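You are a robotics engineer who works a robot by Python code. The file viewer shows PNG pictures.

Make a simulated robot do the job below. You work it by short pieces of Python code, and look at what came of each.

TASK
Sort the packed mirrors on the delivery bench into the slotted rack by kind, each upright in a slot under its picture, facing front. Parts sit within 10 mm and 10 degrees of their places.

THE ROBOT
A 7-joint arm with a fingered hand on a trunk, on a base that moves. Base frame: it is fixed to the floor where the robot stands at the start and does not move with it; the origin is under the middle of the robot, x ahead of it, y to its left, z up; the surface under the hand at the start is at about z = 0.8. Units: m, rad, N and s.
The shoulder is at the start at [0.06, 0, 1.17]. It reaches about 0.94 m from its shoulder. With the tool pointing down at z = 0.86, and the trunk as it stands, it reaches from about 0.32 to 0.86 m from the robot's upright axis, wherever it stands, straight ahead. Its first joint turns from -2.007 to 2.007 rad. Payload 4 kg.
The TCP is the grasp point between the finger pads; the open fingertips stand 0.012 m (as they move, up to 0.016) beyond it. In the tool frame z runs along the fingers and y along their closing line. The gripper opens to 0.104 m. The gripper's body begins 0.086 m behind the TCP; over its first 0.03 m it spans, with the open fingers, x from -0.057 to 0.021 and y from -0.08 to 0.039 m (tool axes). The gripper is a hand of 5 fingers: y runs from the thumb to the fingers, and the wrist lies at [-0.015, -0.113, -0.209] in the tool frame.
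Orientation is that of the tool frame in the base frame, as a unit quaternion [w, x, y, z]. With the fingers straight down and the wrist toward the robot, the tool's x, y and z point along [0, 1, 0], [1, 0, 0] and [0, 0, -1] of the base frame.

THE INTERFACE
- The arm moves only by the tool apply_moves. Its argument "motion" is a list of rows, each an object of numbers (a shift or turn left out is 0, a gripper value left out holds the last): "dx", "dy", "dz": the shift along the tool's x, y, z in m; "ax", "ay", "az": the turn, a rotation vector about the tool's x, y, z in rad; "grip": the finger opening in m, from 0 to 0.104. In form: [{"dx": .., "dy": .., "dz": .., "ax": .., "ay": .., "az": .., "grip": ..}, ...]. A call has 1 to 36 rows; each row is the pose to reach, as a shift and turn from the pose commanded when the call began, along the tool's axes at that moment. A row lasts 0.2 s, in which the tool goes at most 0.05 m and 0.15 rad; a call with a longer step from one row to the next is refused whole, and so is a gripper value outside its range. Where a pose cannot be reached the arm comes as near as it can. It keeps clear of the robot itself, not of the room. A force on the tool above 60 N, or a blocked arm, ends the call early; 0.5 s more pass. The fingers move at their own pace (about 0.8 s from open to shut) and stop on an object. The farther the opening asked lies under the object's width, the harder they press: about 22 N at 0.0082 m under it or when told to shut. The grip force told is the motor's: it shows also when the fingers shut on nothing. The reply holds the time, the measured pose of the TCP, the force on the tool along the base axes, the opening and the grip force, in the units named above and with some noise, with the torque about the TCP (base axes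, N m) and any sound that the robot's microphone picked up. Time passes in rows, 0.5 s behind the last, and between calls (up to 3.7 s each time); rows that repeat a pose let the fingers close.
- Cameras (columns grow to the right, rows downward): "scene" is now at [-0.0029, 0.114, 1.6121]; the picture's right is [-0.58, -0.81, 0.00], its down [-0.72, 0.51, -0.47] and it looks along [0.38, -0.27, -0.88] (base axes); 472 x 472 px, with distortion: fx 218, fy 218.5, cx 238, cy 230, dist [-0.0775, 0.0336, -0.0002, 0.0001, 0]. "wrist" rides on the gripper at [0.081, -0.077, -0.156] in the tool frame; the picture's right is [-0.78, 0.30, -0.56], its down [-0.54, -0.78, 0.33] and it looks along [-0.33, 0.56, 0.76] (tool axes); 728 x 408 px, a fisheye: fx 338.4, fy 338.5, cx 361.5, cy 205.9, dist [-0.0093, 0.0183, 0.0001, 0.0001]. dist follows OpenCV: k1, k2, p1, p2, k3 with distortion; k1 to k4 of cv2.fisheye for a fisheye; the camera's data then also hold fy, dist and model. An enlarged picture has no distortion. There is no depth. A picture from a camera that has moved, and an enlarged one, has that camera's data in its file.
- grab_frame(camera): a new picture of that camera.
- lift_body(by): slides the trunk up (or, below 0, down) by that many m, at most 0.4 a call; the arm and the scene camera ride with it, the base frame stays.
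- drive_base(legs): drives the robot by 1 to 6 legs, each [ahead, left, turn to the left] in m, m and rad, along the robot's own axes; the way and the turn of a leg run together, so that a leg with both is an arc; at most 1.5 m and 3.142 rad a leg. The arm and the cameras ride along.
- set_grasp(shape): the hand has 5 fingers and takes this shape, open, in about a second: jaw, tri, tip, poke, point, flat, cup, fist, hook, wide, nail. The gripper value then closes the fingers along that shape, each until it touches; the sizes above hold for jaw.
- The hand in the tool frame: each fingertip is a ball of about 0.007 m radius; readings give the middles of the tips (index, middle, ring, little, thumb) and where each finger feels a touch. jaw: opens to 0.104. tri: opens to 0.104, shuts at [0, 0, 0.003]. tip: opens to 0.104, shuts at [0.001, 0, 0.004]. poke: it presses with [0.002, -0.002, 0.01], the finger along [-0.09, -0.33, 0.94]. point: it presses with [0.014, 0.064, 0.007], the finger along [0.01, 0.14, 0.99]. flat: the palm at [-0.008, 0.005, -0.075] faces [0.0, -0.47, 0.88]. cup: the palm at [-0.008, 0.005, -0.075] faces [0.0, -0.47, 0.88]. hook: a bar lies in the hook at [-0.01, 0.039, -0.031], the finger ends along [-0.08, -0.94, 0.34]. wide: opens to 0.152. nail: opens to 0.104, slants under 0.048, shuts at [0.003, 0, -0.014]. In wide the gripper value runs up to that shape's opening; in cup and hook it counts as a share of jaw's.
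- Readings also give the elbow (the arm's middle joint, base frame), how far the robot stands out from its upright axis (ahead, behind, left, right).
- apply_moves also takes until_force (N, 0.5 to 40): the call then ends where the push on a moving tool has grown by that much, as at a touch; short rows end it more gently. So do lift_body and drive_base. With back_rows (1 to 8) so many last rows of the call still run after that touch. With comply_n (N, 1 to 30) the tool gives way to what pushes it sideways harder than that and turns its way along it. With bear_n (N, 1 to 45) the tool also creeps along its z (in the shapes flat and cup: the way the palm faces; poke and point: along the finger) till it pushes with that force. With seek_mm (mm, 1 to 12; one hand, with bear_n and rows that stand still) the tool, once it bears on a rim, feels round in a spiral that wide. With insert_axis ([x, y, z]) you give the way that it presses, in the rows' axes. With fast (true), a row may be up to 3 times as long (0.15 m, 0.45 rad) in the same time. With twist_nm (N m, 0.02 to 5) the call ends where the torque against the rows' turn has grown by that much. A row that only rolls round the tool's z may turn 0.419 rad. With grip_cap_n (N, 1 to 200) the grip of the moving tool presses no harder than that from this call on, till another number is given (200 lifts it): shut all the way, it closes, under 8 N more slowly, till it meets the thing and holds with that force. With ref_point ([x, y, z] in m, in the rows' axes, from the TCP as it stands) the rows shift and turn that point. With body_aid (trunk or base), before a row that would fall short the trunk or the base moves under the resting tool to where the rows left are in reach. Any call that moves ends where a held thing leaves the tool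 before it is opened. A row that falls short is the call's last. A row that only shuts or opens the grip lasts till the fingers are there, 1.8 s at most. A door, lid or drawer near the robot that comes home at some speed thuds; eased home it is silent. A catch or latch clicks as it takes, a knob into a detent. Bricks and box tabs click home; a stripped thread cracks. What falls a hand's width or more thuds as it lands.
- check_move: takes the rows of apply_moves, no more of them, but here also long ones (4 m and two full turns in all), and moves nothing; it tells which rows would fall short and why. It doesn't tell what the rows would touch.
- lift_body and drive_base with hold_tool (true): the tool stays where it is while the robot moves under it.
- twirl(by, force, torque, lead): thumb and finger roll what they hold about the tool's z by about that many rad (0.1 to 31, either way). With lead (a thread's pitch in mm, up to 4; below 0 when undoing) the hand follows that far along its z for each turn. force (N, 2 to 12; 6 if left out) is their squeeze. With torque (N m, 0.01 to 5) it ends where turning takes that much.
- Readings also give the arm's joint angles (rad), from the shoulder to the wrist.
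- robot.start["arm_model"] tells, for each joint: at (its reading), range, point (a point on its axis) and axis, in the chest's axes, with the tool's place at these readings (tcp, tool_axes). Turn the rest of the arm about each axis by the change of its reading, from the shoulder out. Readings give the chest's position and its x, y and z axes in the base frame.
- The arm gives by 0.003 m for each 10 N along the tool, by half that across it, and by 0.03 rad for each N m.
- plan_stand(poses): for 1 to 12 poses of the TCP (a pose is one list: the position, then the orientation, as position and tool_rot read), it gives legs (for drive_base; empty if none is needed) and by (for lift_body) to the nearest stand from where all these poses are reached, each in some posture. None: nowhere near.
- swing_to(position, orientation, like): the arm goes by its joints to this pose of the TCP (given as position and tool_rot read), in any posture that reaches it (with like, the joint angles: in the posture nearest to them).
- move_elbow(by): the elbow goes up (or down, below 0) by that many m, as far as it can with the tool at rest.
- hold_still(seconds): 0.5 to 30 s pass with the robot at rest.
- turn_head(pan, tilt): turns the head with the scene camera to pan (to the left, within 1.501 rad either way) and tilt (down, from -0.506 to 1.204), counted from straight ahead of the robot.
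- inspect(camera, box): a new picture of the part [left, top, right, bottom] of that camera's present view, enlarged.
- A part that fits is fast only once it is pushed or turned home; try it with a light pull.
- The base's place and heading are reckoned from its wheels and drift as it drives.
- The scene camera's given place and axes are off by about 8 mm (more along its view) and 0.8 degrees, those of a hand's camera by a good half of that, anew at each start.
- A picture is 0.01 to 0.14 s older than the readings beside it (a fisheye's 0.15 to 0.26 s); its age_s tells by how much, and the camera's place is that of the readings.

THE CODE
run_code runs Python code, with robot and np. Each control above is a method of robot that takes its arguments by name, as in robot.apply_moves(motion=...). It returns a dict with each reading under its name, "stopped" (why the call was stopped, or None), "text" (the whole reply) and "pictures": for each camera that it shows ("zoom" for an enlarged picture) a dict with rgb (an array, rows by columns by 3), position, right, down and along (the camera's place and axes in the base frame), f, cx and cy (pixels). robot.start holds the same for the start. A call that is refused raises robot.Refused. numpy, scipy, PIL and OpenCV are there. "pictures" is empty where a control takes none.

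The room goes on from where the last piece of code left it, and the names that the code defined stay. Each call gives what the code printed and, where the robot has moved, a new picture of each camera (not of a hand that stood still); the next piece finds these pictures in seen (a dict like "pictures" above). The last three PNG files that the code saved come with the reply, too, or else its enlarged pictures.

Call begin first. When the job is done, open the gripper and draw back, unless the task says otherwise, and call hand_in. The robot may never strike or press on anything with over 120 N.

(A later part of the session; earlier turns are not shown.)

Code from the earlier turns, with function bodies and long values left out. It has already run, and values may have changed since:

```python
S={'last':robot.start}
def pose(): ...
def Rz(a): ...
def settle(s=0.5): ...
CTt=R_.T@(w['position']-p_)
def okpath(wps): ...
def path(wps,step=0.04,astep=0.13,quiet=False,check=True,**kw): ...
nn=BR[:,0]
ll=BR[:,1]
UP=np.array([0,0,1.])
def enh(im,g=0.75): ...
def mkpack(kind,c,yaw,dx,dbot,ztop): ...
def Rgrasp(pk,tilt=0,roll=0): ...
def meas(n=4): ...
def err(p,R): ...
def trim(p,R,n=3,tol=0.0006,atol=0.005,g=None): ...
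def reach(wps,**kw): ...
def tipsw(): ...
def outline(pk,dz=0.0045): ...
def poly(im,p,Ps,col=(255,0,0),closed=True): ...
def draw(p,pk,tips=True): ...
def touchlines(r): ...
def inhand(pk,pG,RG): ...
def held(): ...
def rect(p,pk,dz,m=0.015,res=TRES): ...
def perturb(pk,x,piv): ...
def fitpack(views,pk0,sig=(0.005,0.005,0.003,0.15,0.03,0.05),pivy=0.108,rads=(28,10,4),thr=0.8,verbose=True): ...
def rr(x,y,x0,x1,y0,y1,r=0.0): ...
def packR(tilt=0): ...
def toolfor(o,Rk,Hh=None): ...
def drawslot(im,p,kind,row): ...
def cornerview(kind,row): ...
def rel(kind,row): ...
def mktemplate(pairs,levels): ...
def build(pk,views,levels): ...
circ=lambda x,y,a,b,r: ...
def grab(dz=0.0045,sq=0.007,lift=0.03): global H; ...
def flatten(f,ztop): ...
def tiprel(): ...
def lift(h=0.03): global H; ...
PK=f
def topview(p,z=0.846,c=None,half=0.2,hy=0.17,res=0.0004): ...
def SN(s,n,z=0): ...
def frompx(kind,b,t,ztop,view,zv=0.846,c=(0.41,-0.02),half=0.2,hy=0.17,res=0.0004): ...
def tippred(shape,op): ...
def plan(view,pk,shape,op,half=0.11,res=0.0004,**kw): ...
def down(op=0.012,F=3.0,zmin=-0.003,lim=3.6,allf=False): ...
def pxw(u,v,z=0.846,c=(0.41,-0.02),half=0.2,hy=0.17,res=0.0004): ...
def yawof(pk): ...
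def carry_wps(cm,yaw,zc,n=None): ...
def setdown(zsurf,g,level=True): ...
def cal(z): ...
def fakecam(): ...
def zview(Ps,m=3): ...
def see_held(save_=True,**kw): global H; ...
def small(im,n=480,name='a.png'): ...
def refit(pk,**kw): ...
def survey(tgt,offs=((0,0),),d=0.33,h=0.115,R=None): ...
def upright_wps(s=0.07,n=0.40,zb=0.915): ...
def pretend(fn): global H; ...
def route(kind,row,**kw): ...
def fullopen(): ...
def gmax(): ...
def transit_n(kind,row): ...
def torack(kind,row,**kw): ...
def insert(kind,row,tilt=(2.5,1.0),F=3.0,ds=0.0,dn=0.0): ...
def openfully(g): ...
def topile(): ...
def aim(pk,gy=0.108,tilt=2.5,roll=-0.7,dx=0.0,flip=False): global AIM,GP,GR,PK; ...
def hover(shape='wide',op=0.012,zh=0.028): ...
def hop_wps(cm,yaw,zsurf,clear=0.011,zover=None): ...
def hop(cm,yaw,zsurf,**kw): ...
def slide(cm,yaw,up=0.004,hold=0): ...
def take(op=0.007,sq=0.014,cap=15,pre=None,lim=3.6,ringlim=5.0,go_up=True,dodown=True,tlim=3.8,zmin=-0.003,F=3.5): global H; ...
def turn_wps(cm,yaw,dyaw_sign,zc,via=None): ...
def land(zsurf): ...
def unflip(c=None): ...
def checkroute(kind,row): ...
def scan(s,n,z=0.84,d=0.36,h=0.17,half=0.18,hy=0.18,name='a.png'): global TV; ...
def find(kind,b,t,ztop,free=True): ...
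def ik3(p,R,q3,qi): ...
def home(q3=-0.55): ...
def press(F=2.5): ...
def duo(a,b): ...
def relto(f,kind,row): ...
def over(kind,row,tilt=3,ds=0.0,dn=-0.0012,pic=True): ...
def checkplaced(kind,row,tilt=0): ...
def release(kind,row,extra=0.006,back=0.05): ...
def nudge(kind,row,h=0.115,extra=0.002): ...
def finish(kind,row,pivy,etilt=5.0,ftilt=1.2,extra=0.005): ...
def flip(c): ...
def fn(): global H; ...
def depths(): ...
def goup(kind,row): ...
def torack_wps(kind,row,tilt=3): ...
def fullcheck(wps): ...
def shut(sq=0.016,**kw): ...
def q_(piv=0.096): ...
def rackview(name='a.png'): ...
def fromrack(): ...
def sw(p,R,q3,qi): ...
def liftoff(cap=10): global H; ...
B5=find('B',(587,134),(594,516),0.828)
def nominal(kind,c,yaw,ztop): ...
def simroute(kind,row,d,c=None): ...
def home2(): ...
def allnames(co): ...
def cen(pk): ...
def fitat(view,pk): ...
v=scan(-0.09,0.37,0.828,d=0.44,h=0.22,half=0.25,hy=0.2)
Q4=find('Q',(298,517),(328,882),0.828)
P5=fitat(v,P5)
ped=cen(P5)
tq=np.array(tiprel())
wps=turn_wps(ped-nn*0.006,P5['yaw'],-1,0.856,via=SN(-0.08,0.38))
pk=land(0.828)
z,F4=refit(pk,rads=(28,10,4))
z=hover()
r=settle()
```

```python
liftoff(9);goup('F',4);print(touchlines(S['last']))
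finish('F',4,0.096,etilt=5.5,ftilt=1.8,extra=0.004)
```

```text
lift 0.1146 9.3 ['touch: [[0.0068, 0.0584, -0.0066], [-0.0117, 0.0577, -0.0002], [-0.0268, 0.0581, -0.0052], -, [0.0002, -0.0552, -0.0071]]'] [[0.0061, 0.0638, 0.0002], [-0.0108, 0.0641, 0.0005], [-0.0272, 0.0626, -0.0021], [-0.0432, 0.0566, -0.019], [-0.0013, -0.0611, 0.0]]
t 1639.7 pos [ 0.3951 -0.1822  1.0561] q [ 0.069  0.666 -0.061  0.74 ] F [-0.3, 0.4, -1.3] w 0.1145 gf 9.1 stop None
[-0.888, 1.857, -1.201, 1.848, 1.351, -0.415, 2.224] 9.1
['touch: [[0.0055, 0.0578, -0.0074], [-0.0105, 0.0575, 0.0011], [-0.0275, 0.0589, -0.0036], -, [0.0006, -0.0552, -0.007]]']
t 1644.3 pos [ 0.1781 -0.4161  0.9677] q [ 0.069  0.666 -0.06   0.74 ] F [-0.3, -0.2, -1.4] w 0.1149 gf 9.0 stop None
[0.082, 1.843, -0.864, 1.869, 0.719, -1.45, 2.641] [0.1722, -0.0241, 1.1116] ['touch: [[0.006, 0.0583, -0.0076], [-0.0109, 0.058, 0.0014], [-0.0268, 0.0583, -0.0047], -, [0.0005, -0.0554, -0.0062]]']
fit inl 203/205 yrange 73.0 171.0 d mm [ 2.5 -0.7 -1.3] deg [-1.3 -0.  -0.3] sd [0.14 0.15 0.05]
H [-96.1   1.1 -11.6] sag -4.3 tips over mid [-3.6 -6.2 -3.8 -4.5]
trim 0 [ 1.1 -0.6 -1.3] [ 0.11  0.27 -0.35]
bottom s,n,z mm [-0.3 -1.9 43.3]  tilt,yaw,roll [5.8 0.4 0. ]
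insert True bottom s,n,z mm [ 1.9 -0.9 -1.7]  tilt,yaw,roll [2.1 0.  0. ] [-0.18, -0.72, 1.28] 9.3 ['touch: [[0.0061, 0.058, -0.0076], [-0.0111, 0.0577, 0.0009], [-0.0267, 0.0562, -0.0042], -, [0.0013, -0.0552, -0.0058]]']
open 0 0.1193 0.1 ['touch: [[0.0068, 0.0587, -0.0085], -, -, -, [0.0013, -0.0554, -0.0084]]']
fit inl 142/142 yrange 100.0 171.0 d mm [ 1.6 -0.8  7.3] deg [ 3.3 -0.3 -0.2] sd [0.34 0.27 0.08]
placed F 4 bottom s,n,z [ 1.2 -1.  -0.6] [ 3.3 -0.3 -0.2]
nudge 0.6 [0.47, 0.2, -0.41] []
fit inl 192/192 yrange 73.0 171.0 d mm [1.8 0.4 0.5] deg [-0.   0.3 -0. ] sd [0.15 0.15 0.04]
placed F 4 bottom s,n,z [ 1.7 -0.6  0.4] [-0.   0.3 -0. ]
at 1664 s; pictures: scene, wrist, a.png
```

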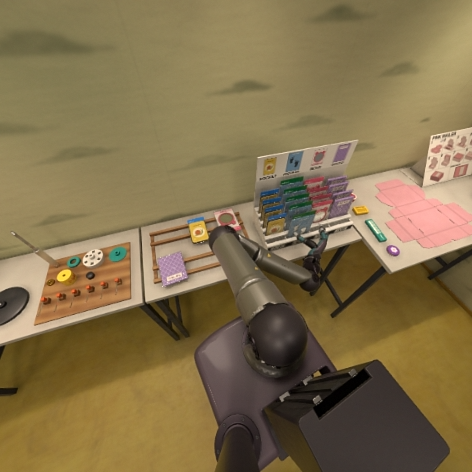

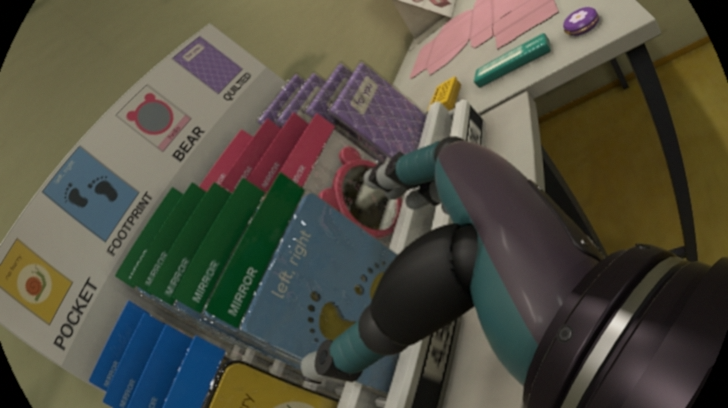

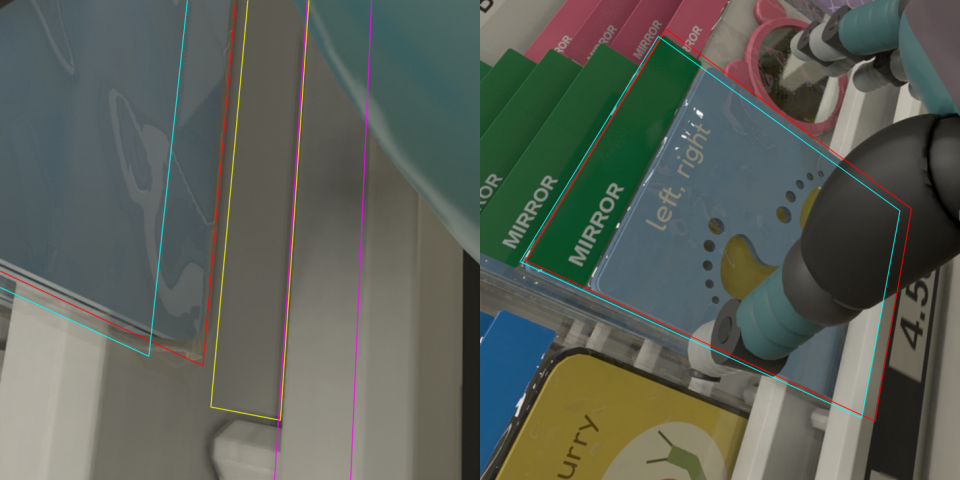

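```python
topile();home2()
v=scan(-0.12,0.37,0.828,d=0.42,h=0.2,half=0.21,hy=0.2,name='b.png')
Q4=fitat(v,Q4);P5=fitat(v,P5);ped=cen(P5);print(-ped@ll,ped@nn,P5['yaw']);c=cen(Q4);print(-c@ll,c@nn,Q4['yaw'])
a=plan(v,Q4,'wide',0.116,gy=0.076,tilt=2,roll=-0.5)
flip(SN(-0.12,0.36,0.99))
aim(Q4,gy=0.076,tilt=2,roll=-0.5);z=hover();duo(a,draw(z,PK));print(S['last']['elbow'])
print(okpath(pretend(lambda: turn_wps(ped-nn*0.004,P5['yaw'],-1,0.858,via=SN(-0.11,0.38)))))
```

```text
[-0.443, 0.801, -0.6, 1.393, -0.014, 1.119, 1.742]
[-0.443, 0.801, -0.6, 1.393, -0.014, 1.119, 1.742] [0.0619, 0.1103, 1.452] [-0.2214, 0.0025, 1.207]
[-0.735, 0.752, -0.586, 1.443, -0.012, 1.223, 1.997]
-0.06405897767191422 0.4660294321673783 -9.498795843226961
-0.2162219375828415 0.28958127028237357 174.42412809091826
cam n 0.216 wrist [0.3287 0.0478 1.0309]
[0.848, 1.312, 1.283, 1.569, -0.932, 0.717, -0.607] [0.0624, -0.2509, 1.2956]
[0.63, 1.599, 1.199, 1.501, -0.997, 0.728, -0.927]
fit inl 233/238 yrange 43.0 136.0 d mm [ 0.7  0.8 -0.1] deg [ 0.1  0.  -0. ] sd [0.04 0.04 0.04]
[0.1195, -0.2036, 1.1844]
(False, 'would fall short: row 26 (row 26: joint 4 at its end (1 is at the shoulder); short by 0.006 m and 2.723 rad; another posture of the arm reaches the last pose; with body_aid the robot looks for a place from which the rows are in reach)')
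at 1681 s; pictures: scene, wrist, b.png, a.png
```

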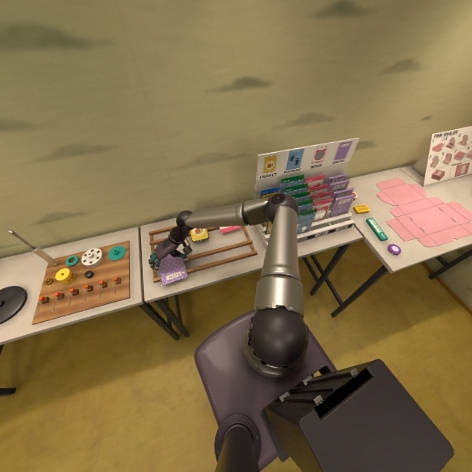

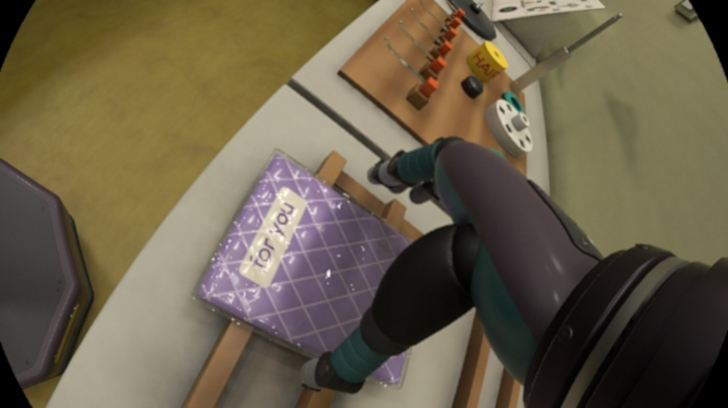

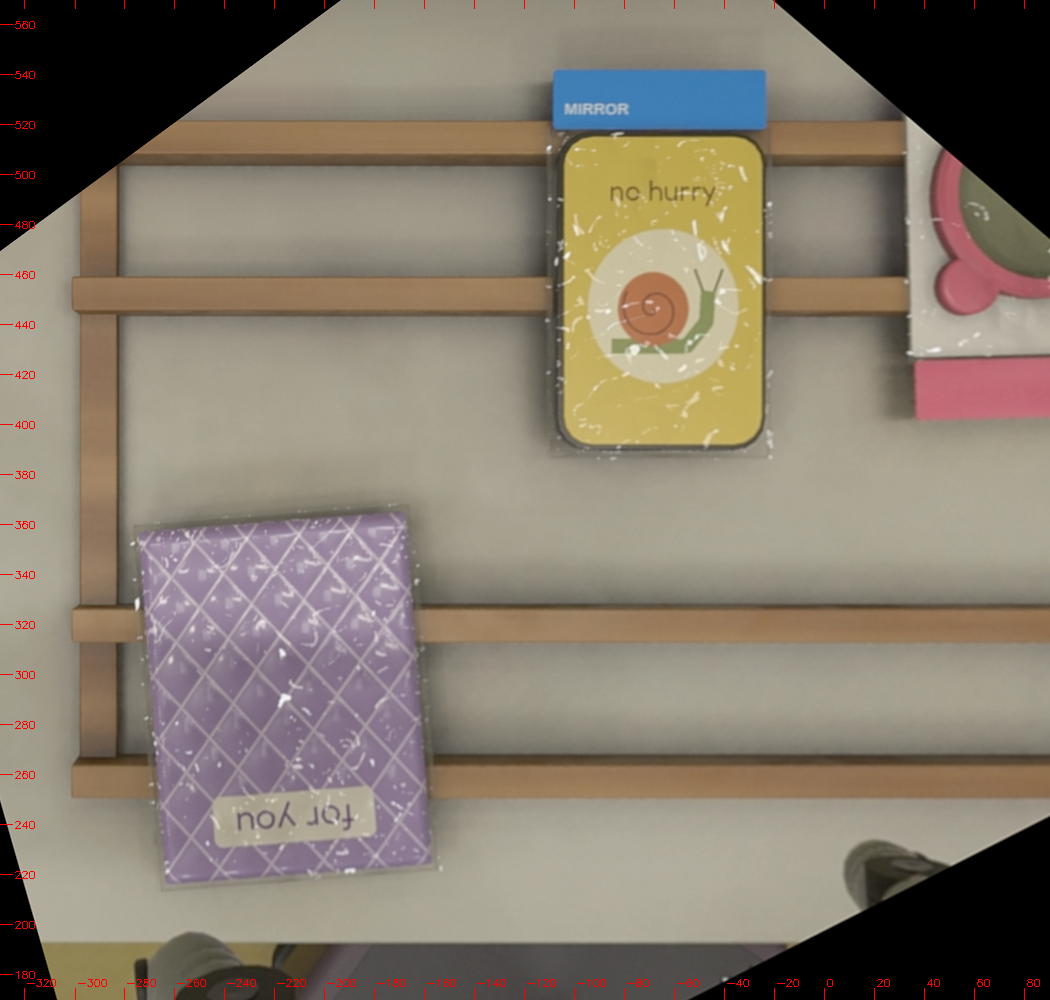

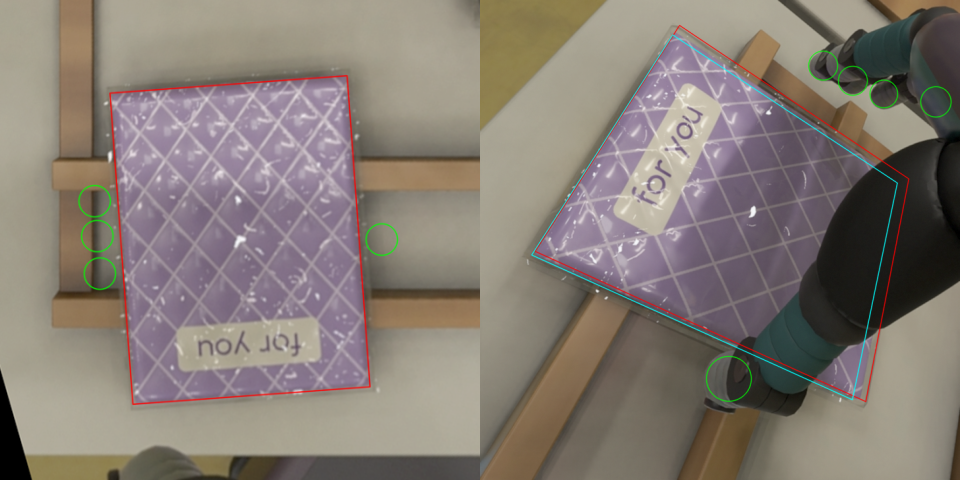

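```python
print(S['last']['chest position'])
def turn2(cm,mid,yaw,zc,via):
    w_=turn_wps(mid,yaw,-1,zc,via=via);p,R=w_[-1];d=np.r_[(cm-mid)[:2],0]
    return w_+[(p+d,R)]
for via_,mid_ in [(SN(-0.08,0.38),SN(-0.064,0.42)),(SN(-0.10,0.33),SN(-0.064,0.38)),(SN(-0.06,0.33),SN(-0.05,0.36))]:
    print(okpath(pretend(lambda: turn2(ped-nn*0.008,mid_,P5['yaw'],0.858,via_))))
print(okpath(pretend(lambda: turn_wps(ped-nn*0.008,P5['yaw'],-1,0.858,via=SN(-0.08,0.38)))))
```

```text
[-0.2221, 0.0012, 1.197]
(False, 'would fall short: row 26, 27 (row 26: joint 4 at its end (1 is at the shoulder); short by 0.004 m and 2.217 rad; another posture of the arm reaches the last pose; with body_aid the robot looks for a place from which the rows are in reach)')
(False, 'would fall short: row 26, 27, 28 (row 26: joint 6, 7 at its end (1 is at the shoulder); short by 0.003 m and 1.152 rad; another posture of the arm reaches the last pose; with body_aid the robot looks for a place from which the rows are in reach)')
(False, 'would fall short: row 26, 27, 28 (row 26: joint 6, 7 at its end (1 is at the shoulder); short by 0.002 m and 1.012 rad; another posture of the arm reaches the last pose; with body_aid the robot looks for a place from which the rows are in reach)')
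(False, 'would fall short: row 26 (row 26: joint 4 at its end (1 is at the shoulder); short by 0.005 m and 2.688 rad; another posture of the arm reaches the last pose; with body_aid the robot looks for a place from which the rows are in reach)')
at 1681 s; pictures: scene, wrist
```

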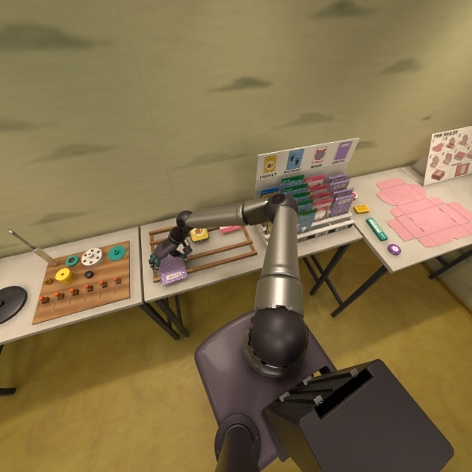

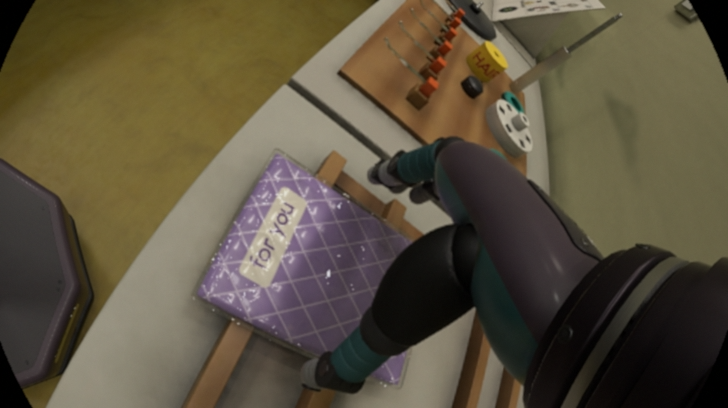

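```python
ok,t_=okpath(pretend(lambda: turn_wps(ped-nn*0.006,-3.0,-1,0.858,via=SN(-0.09,0.37))));print(t_);assert ok
take(op=0.007,sq=0.03,cap=9,zmin=-0.004,lim=4.5,go_up=False)
wps=turn_wps(ped-nn*0.006,P5['yaw'],-1,0.857,via=SN(-0.09,0.37))
r=path(wps[:3],step=0.03,astep=0.14);assert not r['stopped']
r=path(wps[3:],step=0.03,astep=0.14);print(r['joint angles'],r['elbow'],touchlines(r));assert not r['stopped']
pk=land(0.828)
z,Q4=refit(pk,rads=(28,10,4));small(draw(z,Q4));print((cen(Q4)-ped)@P5['R'],Q4['yaw'])
```

```text
every row is in reach
trim 1 [0.8 0.2 1.1] [-0.21 -0.08  0.  ]
down [ 0.5  1.4 -2.7] [-0.12, 0.5, 0.25] [] [[65.3, 81.6, -1.0], [66.0, 64.6, -1.8], [67.9, 47.8, -0.4], [-64.0, 74.8, -1.5]]
shut 0.1089 8.7 [-0.36, 0.03, 2.51] [[61.3, 81.6, -1.2], [61.3, 65.4, -2.3], [58.6, 48.7, -0.7], [-62.5, 76.3, -1.7]]
lift 0.0962 8.8 ['touch: [[0.006, 0.0538, 0.0087], [-0.0111, 0.0585, 0.0096], -, -, [0.0006, -0.0493, 0.0003]]']
t 1691.6 pos [0.3206 0.161  0.8511] q [-0.015  0.072  0.997  0.005] F [-0.5, -0.4, -0.1] w 0.0815 gf 9.5 stop stopped in row 3: the held thing left the tool; the commanded pose is now the measured one
Traceback (most recent call last):
  File "code188", line 4, in <module>
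    r=path(wps[:3],step=0.03,astep=0.14);assert not r['stopped']
                                                ^^^^^^^^^^^^^^^^
AssertionError
at 1692 s; pictures: scene, wrist
```

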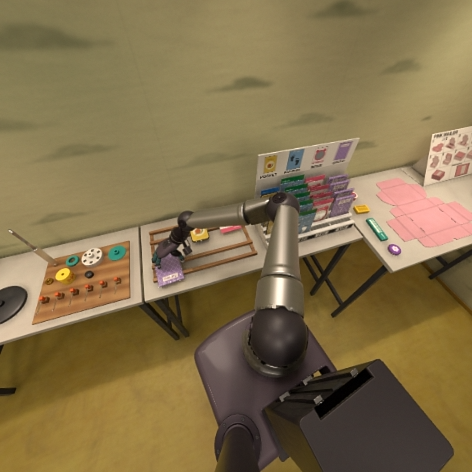

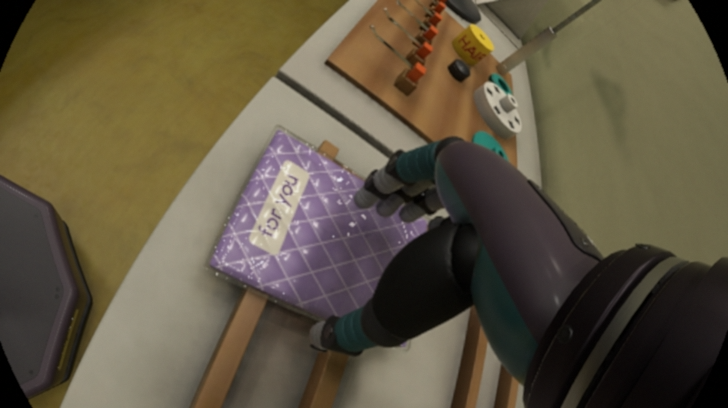

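```python
p0,R0=pose();path([(p0+UP*0.012,R0)],quiet=True,check=False);openfully(0.121);settle()
z,pk=refit(PK,rads=(34,14,4));z,pk=refit(pk,rads=(28,10,4))
f=fitpack([z],pk,sig=(0.005,0.005,0.004,0.04,0.04,0.08),rads=(14,4));print(outline(f)[:,2])
Q4=pk;c=cen(Q4);print(-c@ll,c@nn,Q4['yaw'])
duo(plan(z,Q4,'wide',0.116,gy=0.076,tilt=2,roll=-0.5),draw(z,Q4))
```

```text
open 0 0.122 0.1 []
fit inl 141/143 yrange 27.0 136.0 d mm [-4.5  0.  -0.1] deg [ 0.   0.  -0.2] sd [0.04 0.04 0.05]
fit inl 139/141 yrange 27.0 136.0 d mm [ 0.  -0.  -0.1] deg [ 0.  0. -0.] sd [0.04 0.04 0.06]
fit inl 140/142 yrange 27.0 136.0 d mm [ 0.  -0.1 -0.1] deg [ 0.4 -0.1  0.1] sd [0.18 0.15 0.08]
[0.8272 0.8273 0.8282 0.8281]
-0.21231139751744457 0.2890630906289614 174.19934780560774
cam n 0.215 wrist [0.327  0.044  1.0309]
at 1694 s; pictures: scene, wrist, a.png
```

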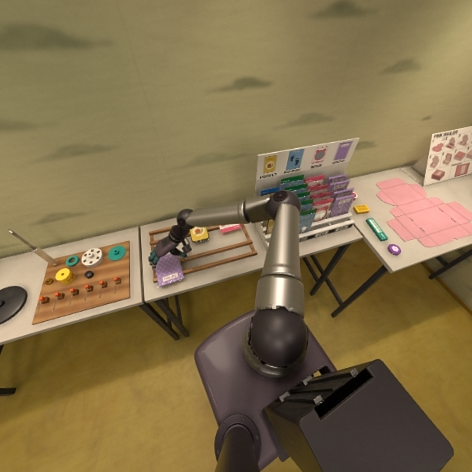

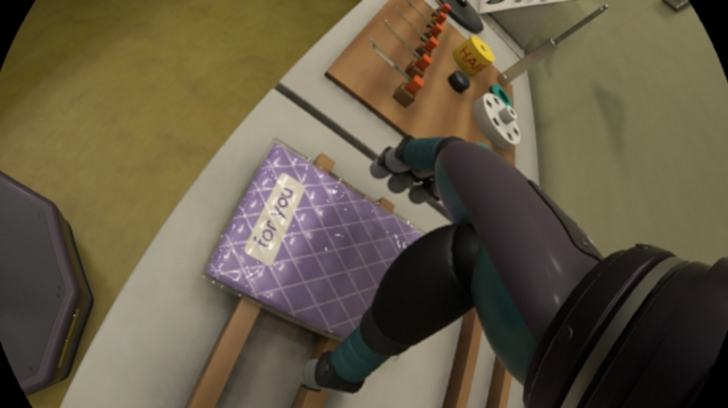

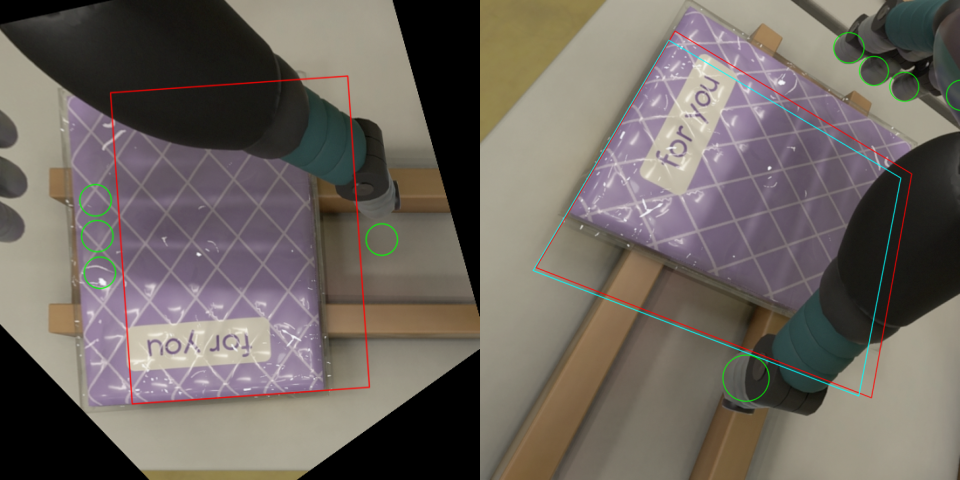

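```python
pk=dict(Q4);pk['o']=pk['o']+pk['R'][:,0]*0.0205
z,pk=refit(pk,rads=(14,4));Q4=pk;c=cen(Q4);print(-c@ll,c@nn,Q4['yaw'])
aim(Q4,gy=0.077,tilt=2.5,roll=-0.3);z=hover()
duo(plan(z,PK,'wide',0.116,gy=0.077,tilt=2.5,roll=-0.3),draw(z,PK))
```

```text
fit inl 263/270 yrange 12.0 136.0 d mm [ 0.5 -0.  -0.2] deg [ 0.1  0.  -0.1] sd [0.04 0.04 0.03]
-0.23324098845605062 0.28762140749293613 174.14185134284958
[0.579, 1.58, 1.176, 1.485, -0.969, 0.707, -0.906]
fit inl 225/232 yrange 43.0 136.0 d mm [ 0.4  0.6 -0.1] deg [0.  0.  0.1] sd [0.04 0.04 0.04]
cam n 0.213 wrist [0.3295 0.066  1.0311]
at 1696 s; pictures: scene, wrist, a.png
```

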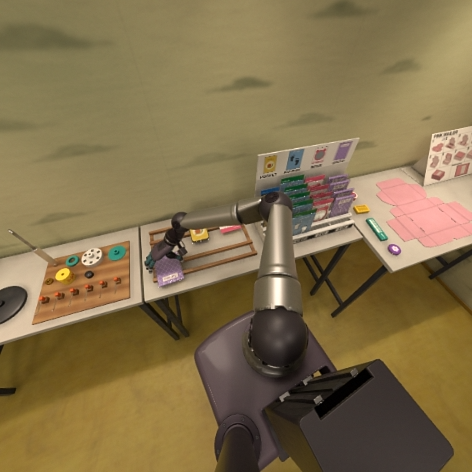

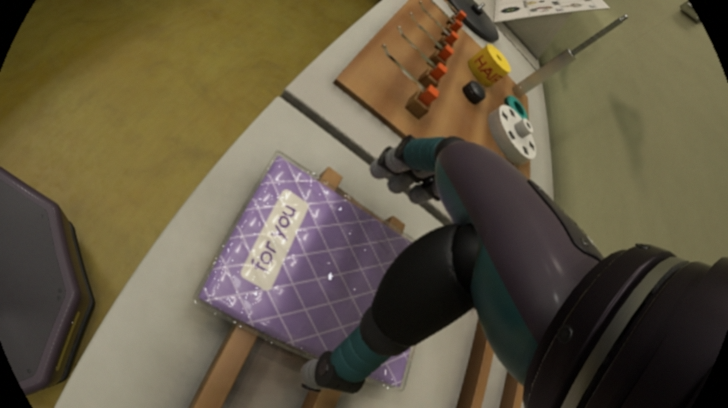

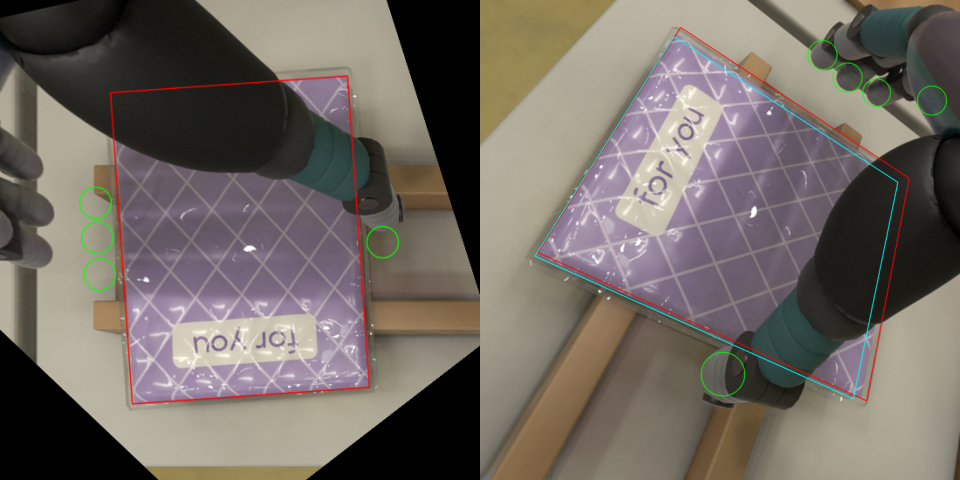

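```python
aim(PK,gy=0.0785,tilt=2.5,roll=-0.3)
down(op=0.007,lim=4.5,zmin=-0.007,F=3.5);shut(sq=0.03,grip_cap_n=9);r=settle();print(r['width'],tiprel(),touchlines(r))
tq=np.array(tiprel());assert max(tq[:,2])<-2
liftoff(9);r=settle(1.0);print(r['width'],touchlines(r))
```

```text
trim 1 [ 0.5 -0.2 -0.2] [ 0.21  0.3  -0.07]
down [ 0.3 -0.7 -8. ] [-0.14, 0.05, 0.22] [] [[63.7, 84.2, -6.4], [64.4, 66.8, -8.3], [65.4, 50.5, -6.1], [-66.5, 78.2, -6.5]]
shut 0.1115 9.0 [0.04, -0.37, 1.2] [[63.0, 83.5, -5.8], [62.2, 67.1, -7.7], [62.4, 51.6, -6.1], [-59.5, 77.9, -7.5]]
0.1113 [[63.2, 83.6, -5.8], [62.3, 67.2, -7.7], [62.5, 51.7, -6.2], [-60.6, 77.9, -6.7]] ['touch: [[0.0064, 0.0555, -0.0093], [-0.0111, 0.0556, -0.0011], [-0.0286, 0.0559, -0.0053], -, [0.0002, -0.0542, -0.0101]]']
lift 0.1113 8.9 ['touch: [[0.007, 0.0554, -0.0081], [-0.0111, 0.0553, -0.0012], [-0.028, 0.0558, -0.0042], -, [0.0002, -0.054, -0.0089]]'] [[0.0067, 0.0628, 0.0007], [-0.0108, 0.0618, 0.0008], [-0.0262, 0.062, -0.0015], [-0.0434, 0.0575, -0.0189], [-0.0002, -0.0611, 0.0001]]
0.1113 ['touch: [[0.0066, 0.0561, -0.0087], [-0.0106, 0.056, -0.0021], [-0.0279, 0.0563, -0.0043], -, [0.0002, -0.0544, -0.0098]]']
at 1708 s; pictures: scene, wrist
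```

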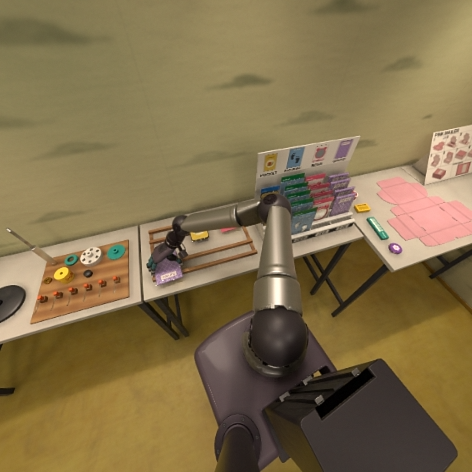

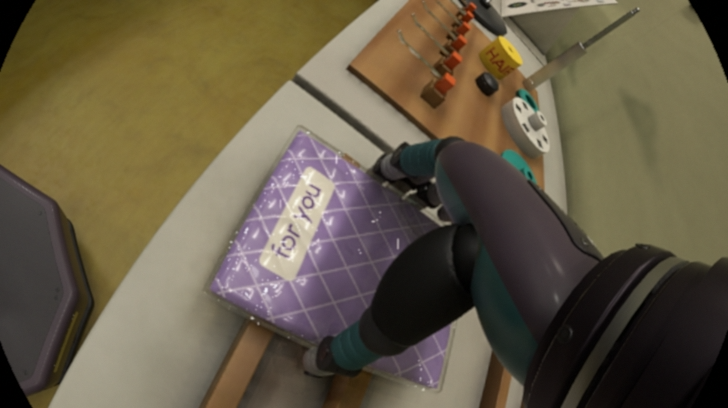

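```python
wps=turn_wps(ped-nn*0.006,P5['yaw'],-1,0.857,via=SN(-0.09,0.37))
r=path(wps[:3],step=0.03,astep=0.14);assert not r['stopped']
r=path(wps[3:],step=0.03,astep=0.14);print(r['joint angles'],r['elbow'],touchlines(r));assert not r['stopped']
pk=land(0.828)
z,Q4=refit(pk,rads=(20,10,4));small(draw(z,Q4));print((cen(Q4)-ped)@P5['R'],Q4['yaw'])
```

```text
t 1710.4 pos [0.3782 0.0339 0.8519] q [-0.015  0.638  0.769  0.018] F [-1.1, 0.1, -1.5] w 0.1129 gf 8.6 stop None
t 1714.0 pos [ 0.4701 -0.0181  0.8484] q [ 0.007  0.996 -0.081  0.024] F [-0.5, -0.8, -0.7] w 0.1113 gf 8.9 stop None
[-0.522, 1.635, -1.182, 0.778, 0.639, 1.241, 1.749] [0.1392, 0.174, 1.1643] ['touch: [[0.0076, 0.0564, -0.0079], [-0.0112, 0.0556, -0.0009], [-0.0278, 0.0563, -0.0027], -, [0.0003, -0.0536, -0.0077]]']
set [0.  0.6 2. ] [-0.1, 0.2, -0.6]
open 0 0.1171 0.0 []
fit inl 109/115 yrange 12.0 133.0 d mm [ 2.2  0.8 -0.1] deg [ 0.   0.  -0.1] sd [0.04 0.04 0.07]
[ 0.003  -0.0055  0.009 ] -9.19378251487395
at 1721 s; pictures: scene, wrist, a.png
```

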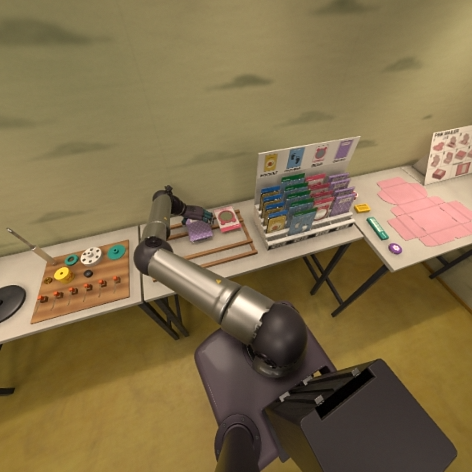

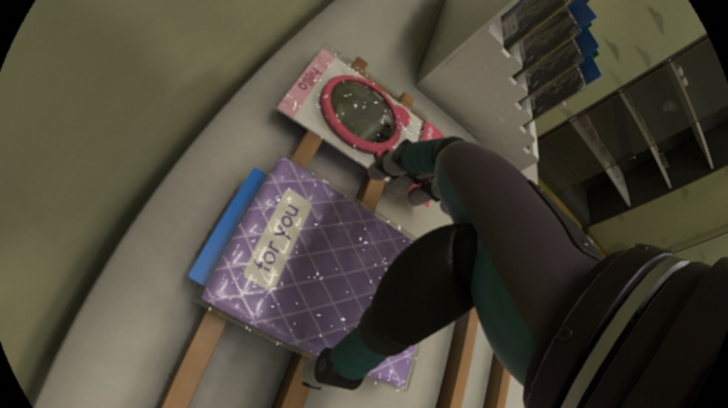

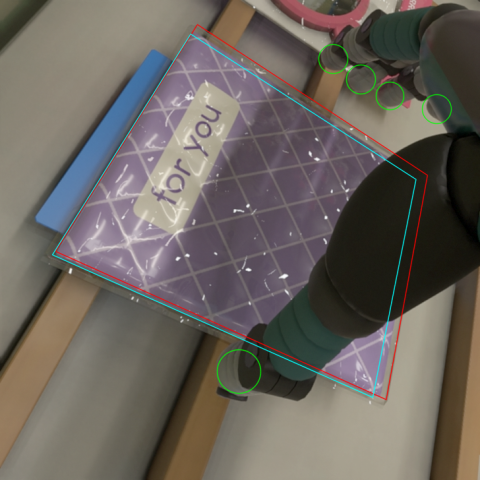

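```python
home2()
aim(Q4,gy=0.088,tilt=3,roll=-0.5);z=hover();small(draw(z,PK))
assert checkroute('Q',4)
down(op=0.007,lim=4.5,zmin=-0.0055,F=3.5);shut(sq=0.03,grip_cap_n=9);r=settle();print(r['width'],tiprel(),touchlines(r))
```

```text
t 1724.3 pos [ 0.3777 -0.0437  1.0494] q [-0.105  0.991 -0.085  0.008] F [-0.2, 1.0, -0.2] w 0.1171 gf 0.1 stop None
[-0.389, 0.796, -0.571, 1.36, -0.037, 1.131, 1.719]
[-0.389, 0.796, -0.571, 1.36, -0.037, 1.131, 1.719] [0.0675, 0.0959, 1.4342] [-0.2219, 0.0022, 1.189]
[-0.34, 1.454, -0.581, 0.717, -0.051, 1.211, 1.976]
fit inl 104/107 yrange 4.0 136.0 d mm [ 1.3 -1.3 -0. ] deg [0.  0.  0.1] sd [0.04 0.04 0.05]
every row is in reach
trim 1 [-0.1  0.9  0.3] [0.43 0.34 0.18]
down [-0.4 -1.  -3.5] [-0.15, 0.29, 0.15] [] [[65.8, 93.7, -2.3], [65.2, 76.7, -4.4], [66.1, 60.8, -1.5], [-64.7, 87.2, -1.7]]
shut 0.112 8.9 [0.03, 0.32, 0.81] [[61.7, 94.0, -3.6], [61.3, 77.3, -3.9], [61.3, 60.4, -4.7], [-60.4, 87.9, -2.9]]
0.1116 [[61.6, 94.0, -3.6], [61.7, 77.2, -3.5], [60.3, 60.2, -4.6], [-60.5, 87.9, -2.9]] ['touch: [[0.007, 0.0558, -0.0069], [-0.0109, 0.0567, 0.0006], [-0.0283, 0.0572, -0.0024], -, [0.0007, -0.054, -0.0071]]']
at 1736 s; pictures: scene, wrist, a.png
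```

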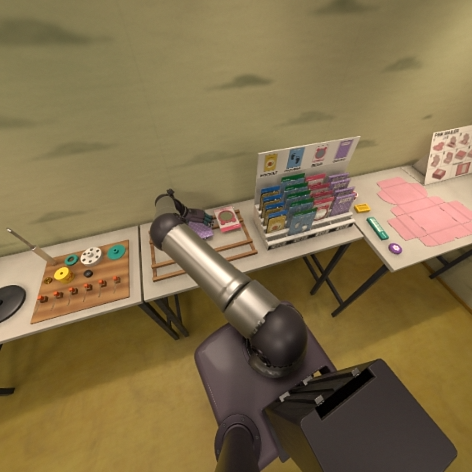

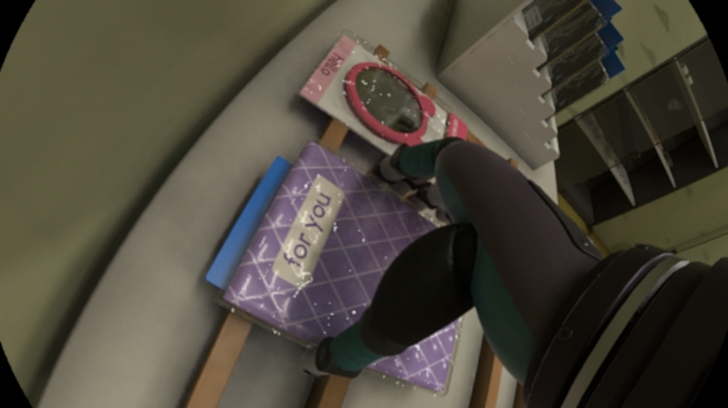

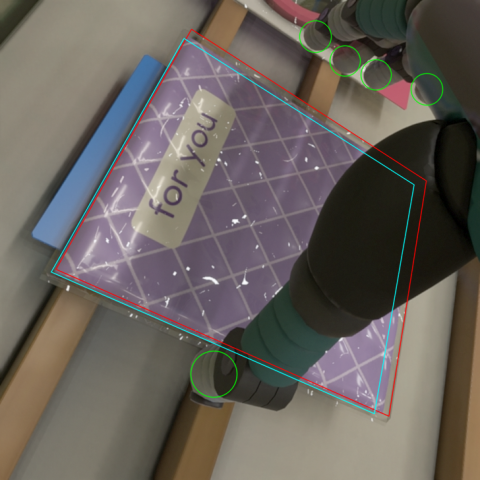

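```python
liftoff(9);assert S['last']['width']>0.108
goup('Q',4);print(touchlines(S['last']))
finish('Q',4,0.088,etilt=5.5,ftilt=1.8,extra=0.004)
```

```text
lift 0.1099 9.2 ['touch: [[0.0073, 0.0555, -0.0059], [-0.011, 0.0557, 0.0019], [-0.0282, 0.055, -0.0027], -, [0.0001, -0.0552, -0.005]]'] [[0.0052, 0.0616, 0.0011], [-0.0108, 0.0608, 0.003], [-0.0281, 0.0597, 0.0002], [-0.0432, 0.0557, -0.0181], [0.0003, -0.0619, -0.0001]]
t 1741.5 pos [ 0.3945 -0.1779  1.047 ] q [ 0.061  0.668 -0.057  0.74 ] F [-0.3, -0.3, -0.1] w 0.1112 gf 9.5 stop None
[-0.883, 1.805, -1.192, 1.873, 1.265, -0.443, 2.26] 9.5
['touch: [[0.0064, 0.0548, -0.0063], [-0.0114, 0.0545, 0.0018], [-0.0277, 0.0547, -0.0016], -, [-0.0001, -0.0552, -0.0069]]']
t 1747.8 pos [ 0.1313 -0.656   0.9579] q [ 0.064  0.666 -0.057  0.741] F [0.5, 0.5, -0.9] w 0.1112 gf 9.1 stop None
[0.775, 1.836, -1.108, 1.164, 0.347, -1.299, 2.63] [0.075, -0.2356, 1.0967] ['touch: [[0.0063, 0.0548, -0.0049], [-0.0112, 0.0547, 0.0018], [-0.0276, 0.056, -0.0025], -, [-0.0005, -0.0546, -0.0059]]']
fit inl 243/245 yrange 12.0 133.0 d mm [ 1.3  0.6 -0.9] deg [ 0.   0.1 -0.2] sd [0.1  0.1  0.05]
H [-87.    1.   -6.3] sag -3.0 tips over mid [-2.4 -5.2 -2.7 -1.4]
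trim 0 [ 1.3 -0.9  0.3] [ 0.05 -0.07 -0.34]
bottom s,n,z mm [-0.6 -2.7 41.7]  tilt,yaw,roll [5.4 0.3 0. ]
insert True bottom s,n,z mm [ 1.2 -0.1 -0.2]  tilt,yaw,roll [ 2.2 -0.2  0.2] [-0.51, -0.04, 0.75] 8.7 ['touch: [[0.0067, 0.0535, -0.0045], [-0.0114, 0.0548, 0.0021], [-0.027, 0.0552, -0.002], -, [0.0011, -0.0549, -0.0041]]']
open 0 0.1134 0.0 []
fit inl 210/210 yrange 35.0 133.0 d mm [ 0.  1. -0.] deg [ 0.7 -0.4 -0.1] sd [0.16 0.13 0.06]
placed Q 4 bottom s,n,z [-0.2  1.4  1. ] [ 0.7 -0.4 -0.1]
at 1760 s; pictures: scene, wrist, a.png
```

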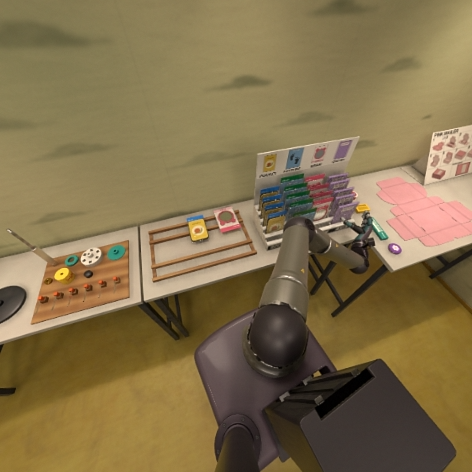

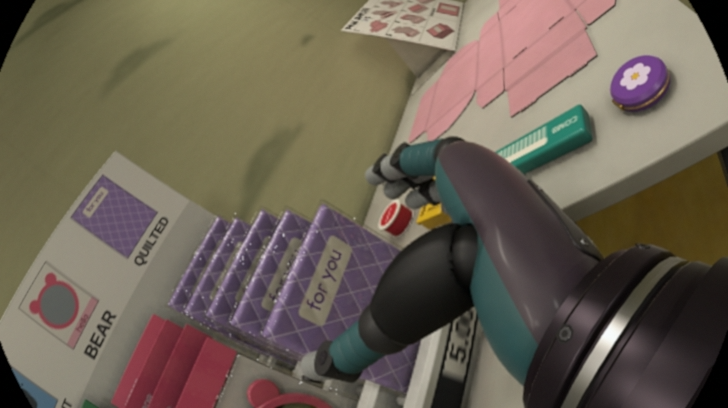

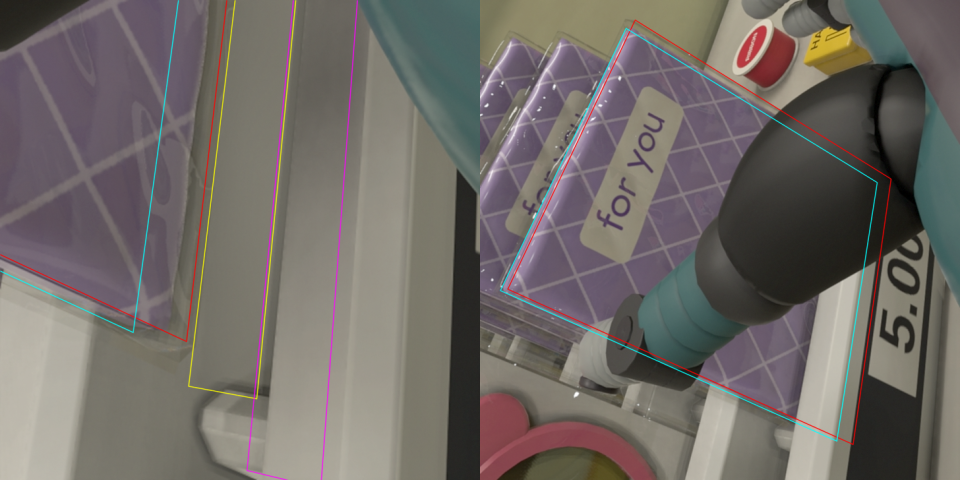

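```python
topile();home2()
v=scan(0.02,0.42,0.828,d=0.38,h=0.17,half=0.18,hy=0.17,name='b.png')
B5=fitat(v,B5);P5=fitat(v,P5);c=cen(B5);print(-c@ll,c@nn,B5['yaw']);c=cen(P5);print(-c@ll,c@nn,P5['yaw'])
aim(B5,gy=0.078,tilt=-1.5,roll=-1.2,dx=-0.0005,flip=True);print((GP+GR@CTt)@nn)
z=hover('tri',op=0.012);small(draw(z,PK))
def turnB(yaw):
    hp=held();c0=cen(hp);p0,R0=pose();zc=0.852;dy=(yaw-yawof(hp))%360;w_=[]
    for t,c in [(0,c0),(0,SN(0.03,0.37)),(0.2,SN(-0.02,0.34)),(0.4,SN(-0.06,0.32)),(0.6,SN(-0.09,0.31)),(0.8,SN(-0.10,0.295)),(1,SN(-0.10,0.287))]:
        Rr=Rz(dy*t);w_.append((np.r_[c[:2],zc]+Rr@(p0-c0),Rr@R0))
    return w_
print(okpath(pretend(lambda: turnB(-12))))
```

```text
[-0.625, 0.883, -0.922, 1.395, 0.248, 1.164, 1.557]
t 1769.5 pos [ 0.3787 -0.0459  1.0499] q [-0.102  0.991 -0.086  0.009] F [-0.2, 0.7, 0.3] w 0.1122 gf 0.0 stop None
[-0.382, 0.796, -0.555, 1.356, -0.054, 1.133, 1.733]
[-0.382, 0.796, -0.555, 1.356, -0.054, 1.133, 1.733] [0.0675, 0.0919, 1.4361] [-0.2226, 0.0024, 1.1896]
[-0.428, 0.754, -0.562, 1.503, -0.063, 1.035, 1.766]
0.08902854664891537 0.47999246303009413 171.73784957301496
-0.06323505043386944 0.4655493567830555 -9.481786609498652
0.5621394869335937
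open [ 0.0584  0.0587 -0.0591]
[-0.133, 1.431, -0.576, 0.813, -0.091, 1.061, 1.761]
fit inl 89/121 yrange 4.0 113.0 d mm [1.1 0.3 0.1] deg [ 0.   0.  -0.4] sd [0.04 0.04 0.07]
(True, 'every row is in reach')
at 1778 s; pictures: scene, wrist, b.png, a.png
```

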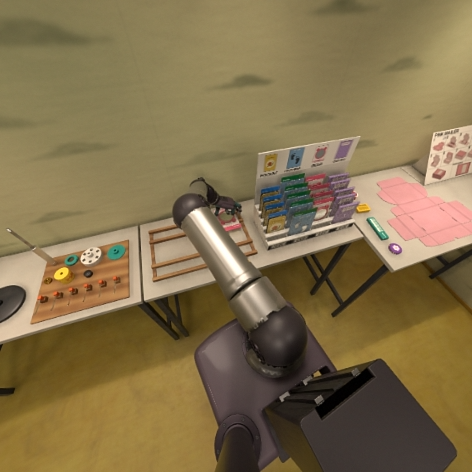

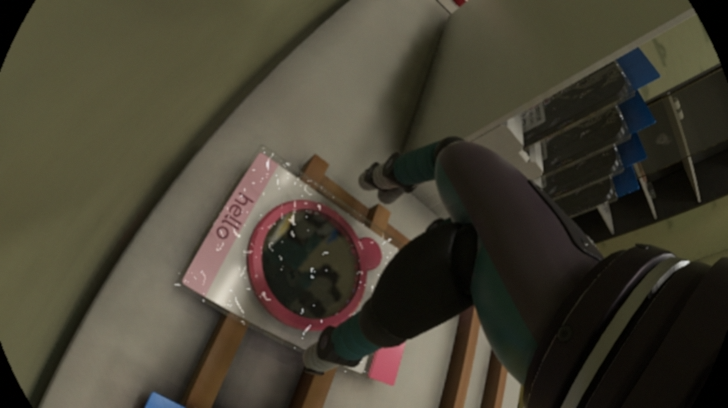

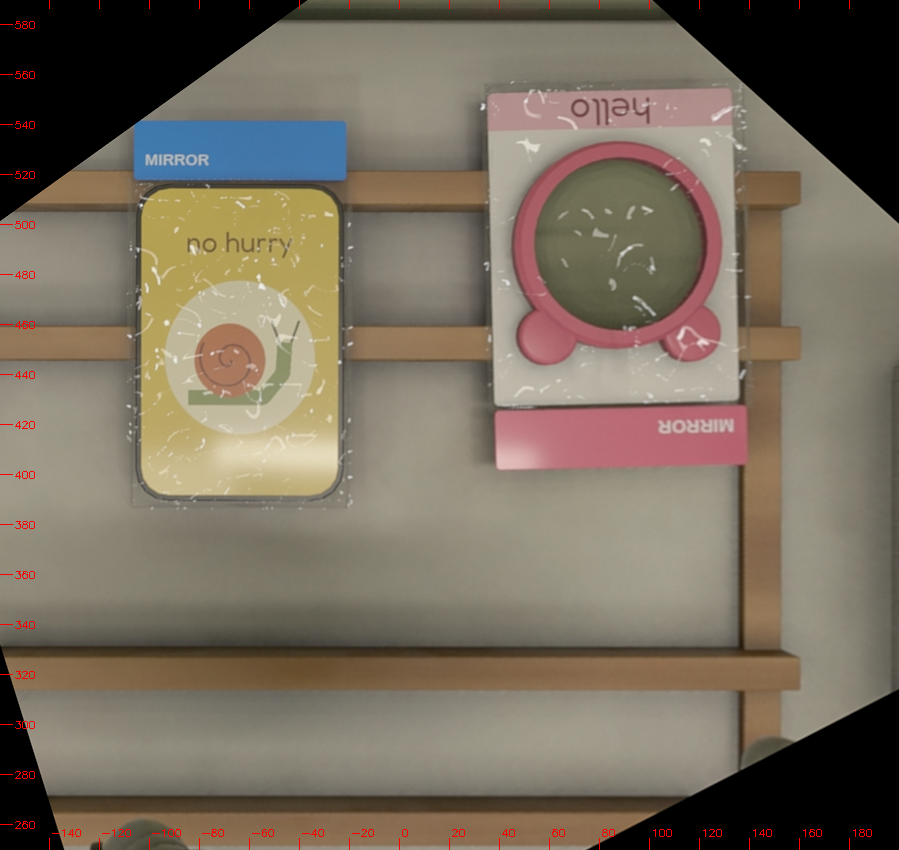

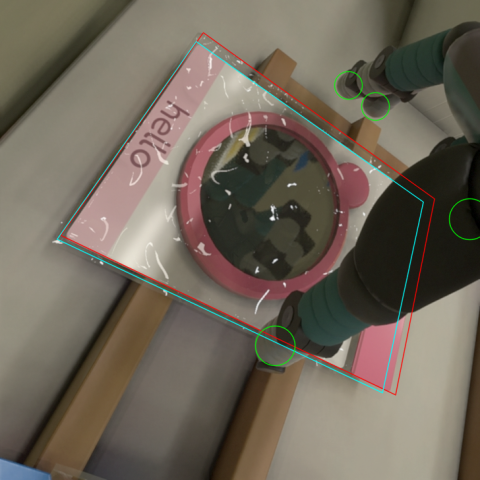

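```python
down(op=0.006,F=3.5,zmin=-0.0005);shut(sq=0.016,grip_cap_n=10);r=settle();print(tiprel(),touchlines(r))
tq=np.array(tiprel());assert tq[3,2]<1.0 and max(tq[:2,2])<2.0
liftoff();assert S['last']['width']>0.094
wps=turnB(-10)
r=path(wps[:4],step=0.03,astep=0.14);assert not r['stopped']
r=path(wps[4:],step=0.03,astep=0.14);print(r['joint angles'],r['elbow'],touchlines(r));assert not r['stopped']
pk=land(0.819)
z,B5=refit(pk,rads=(28,10,4));small(draw(z,B5));c=cen(B5);print(-c@ll,c@nn,B5['yaw'])
```

```text
trim 1 [ 0.2 -0.2  0.1] [-0.19 -0.24 -0.24]
down [-2.  -1.3 -0.8] [-0.42, -0.24, 1.46] ['touch: [[0.0099, 0.0495, -0.0027], -, -, -, [0.0008, -0.0522, -0.0054]]'] [[-60.6, 71.0, -2.1], [-60.8, 89.4, -3.2], [7.1, 103.6, 54.9], [58.3, 78.0, -3.7]]
shut 0.0932 10.1 [-0.03, -0.03, 0.95] [[-58.0, 71.2, -3.8], [-57.0, 86.8, -4.5], [6.6, 101.9, 62.6], [55.8, 79.0, -4.1]]
[[-58.0, 71.2, -3.8], [-57.0, 86.8, -4.5], [4.5, 102.1, 66.1], [55.8, 79.0, -4.1]] ['touch: [[0.0084, 0.0498, -0.0022], [-0.0086, 0.0509, 0.0046], -, -, [-0.0002, -0.0502, -0.0045]]']
lift 0.0933 9.9 ['touch: [[0.0086, 0.0495, -0.0036], [-0.0091, 0.0498, 0.0043], -, -, [0.001, -0.052, -0.0038]]'] [[0.0096, 0.0557, 0.0039], [-0.0094, 0.0549, 0.0043], [-0.0247, -0.0042, -0.066], [-0.0374, -0.0061, -0.0703], [-0.0001, -0.0581, 0.0017]]
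Traceback (most recent call last):
  File "code196", line 3, in <module>
    liftoff();assert S['last']['width']>0.094
                     ^^^^^^^^^^^^^^^^^^^^^^^^
AssertionError
at 1793 s; pictures: scene, wrist
```

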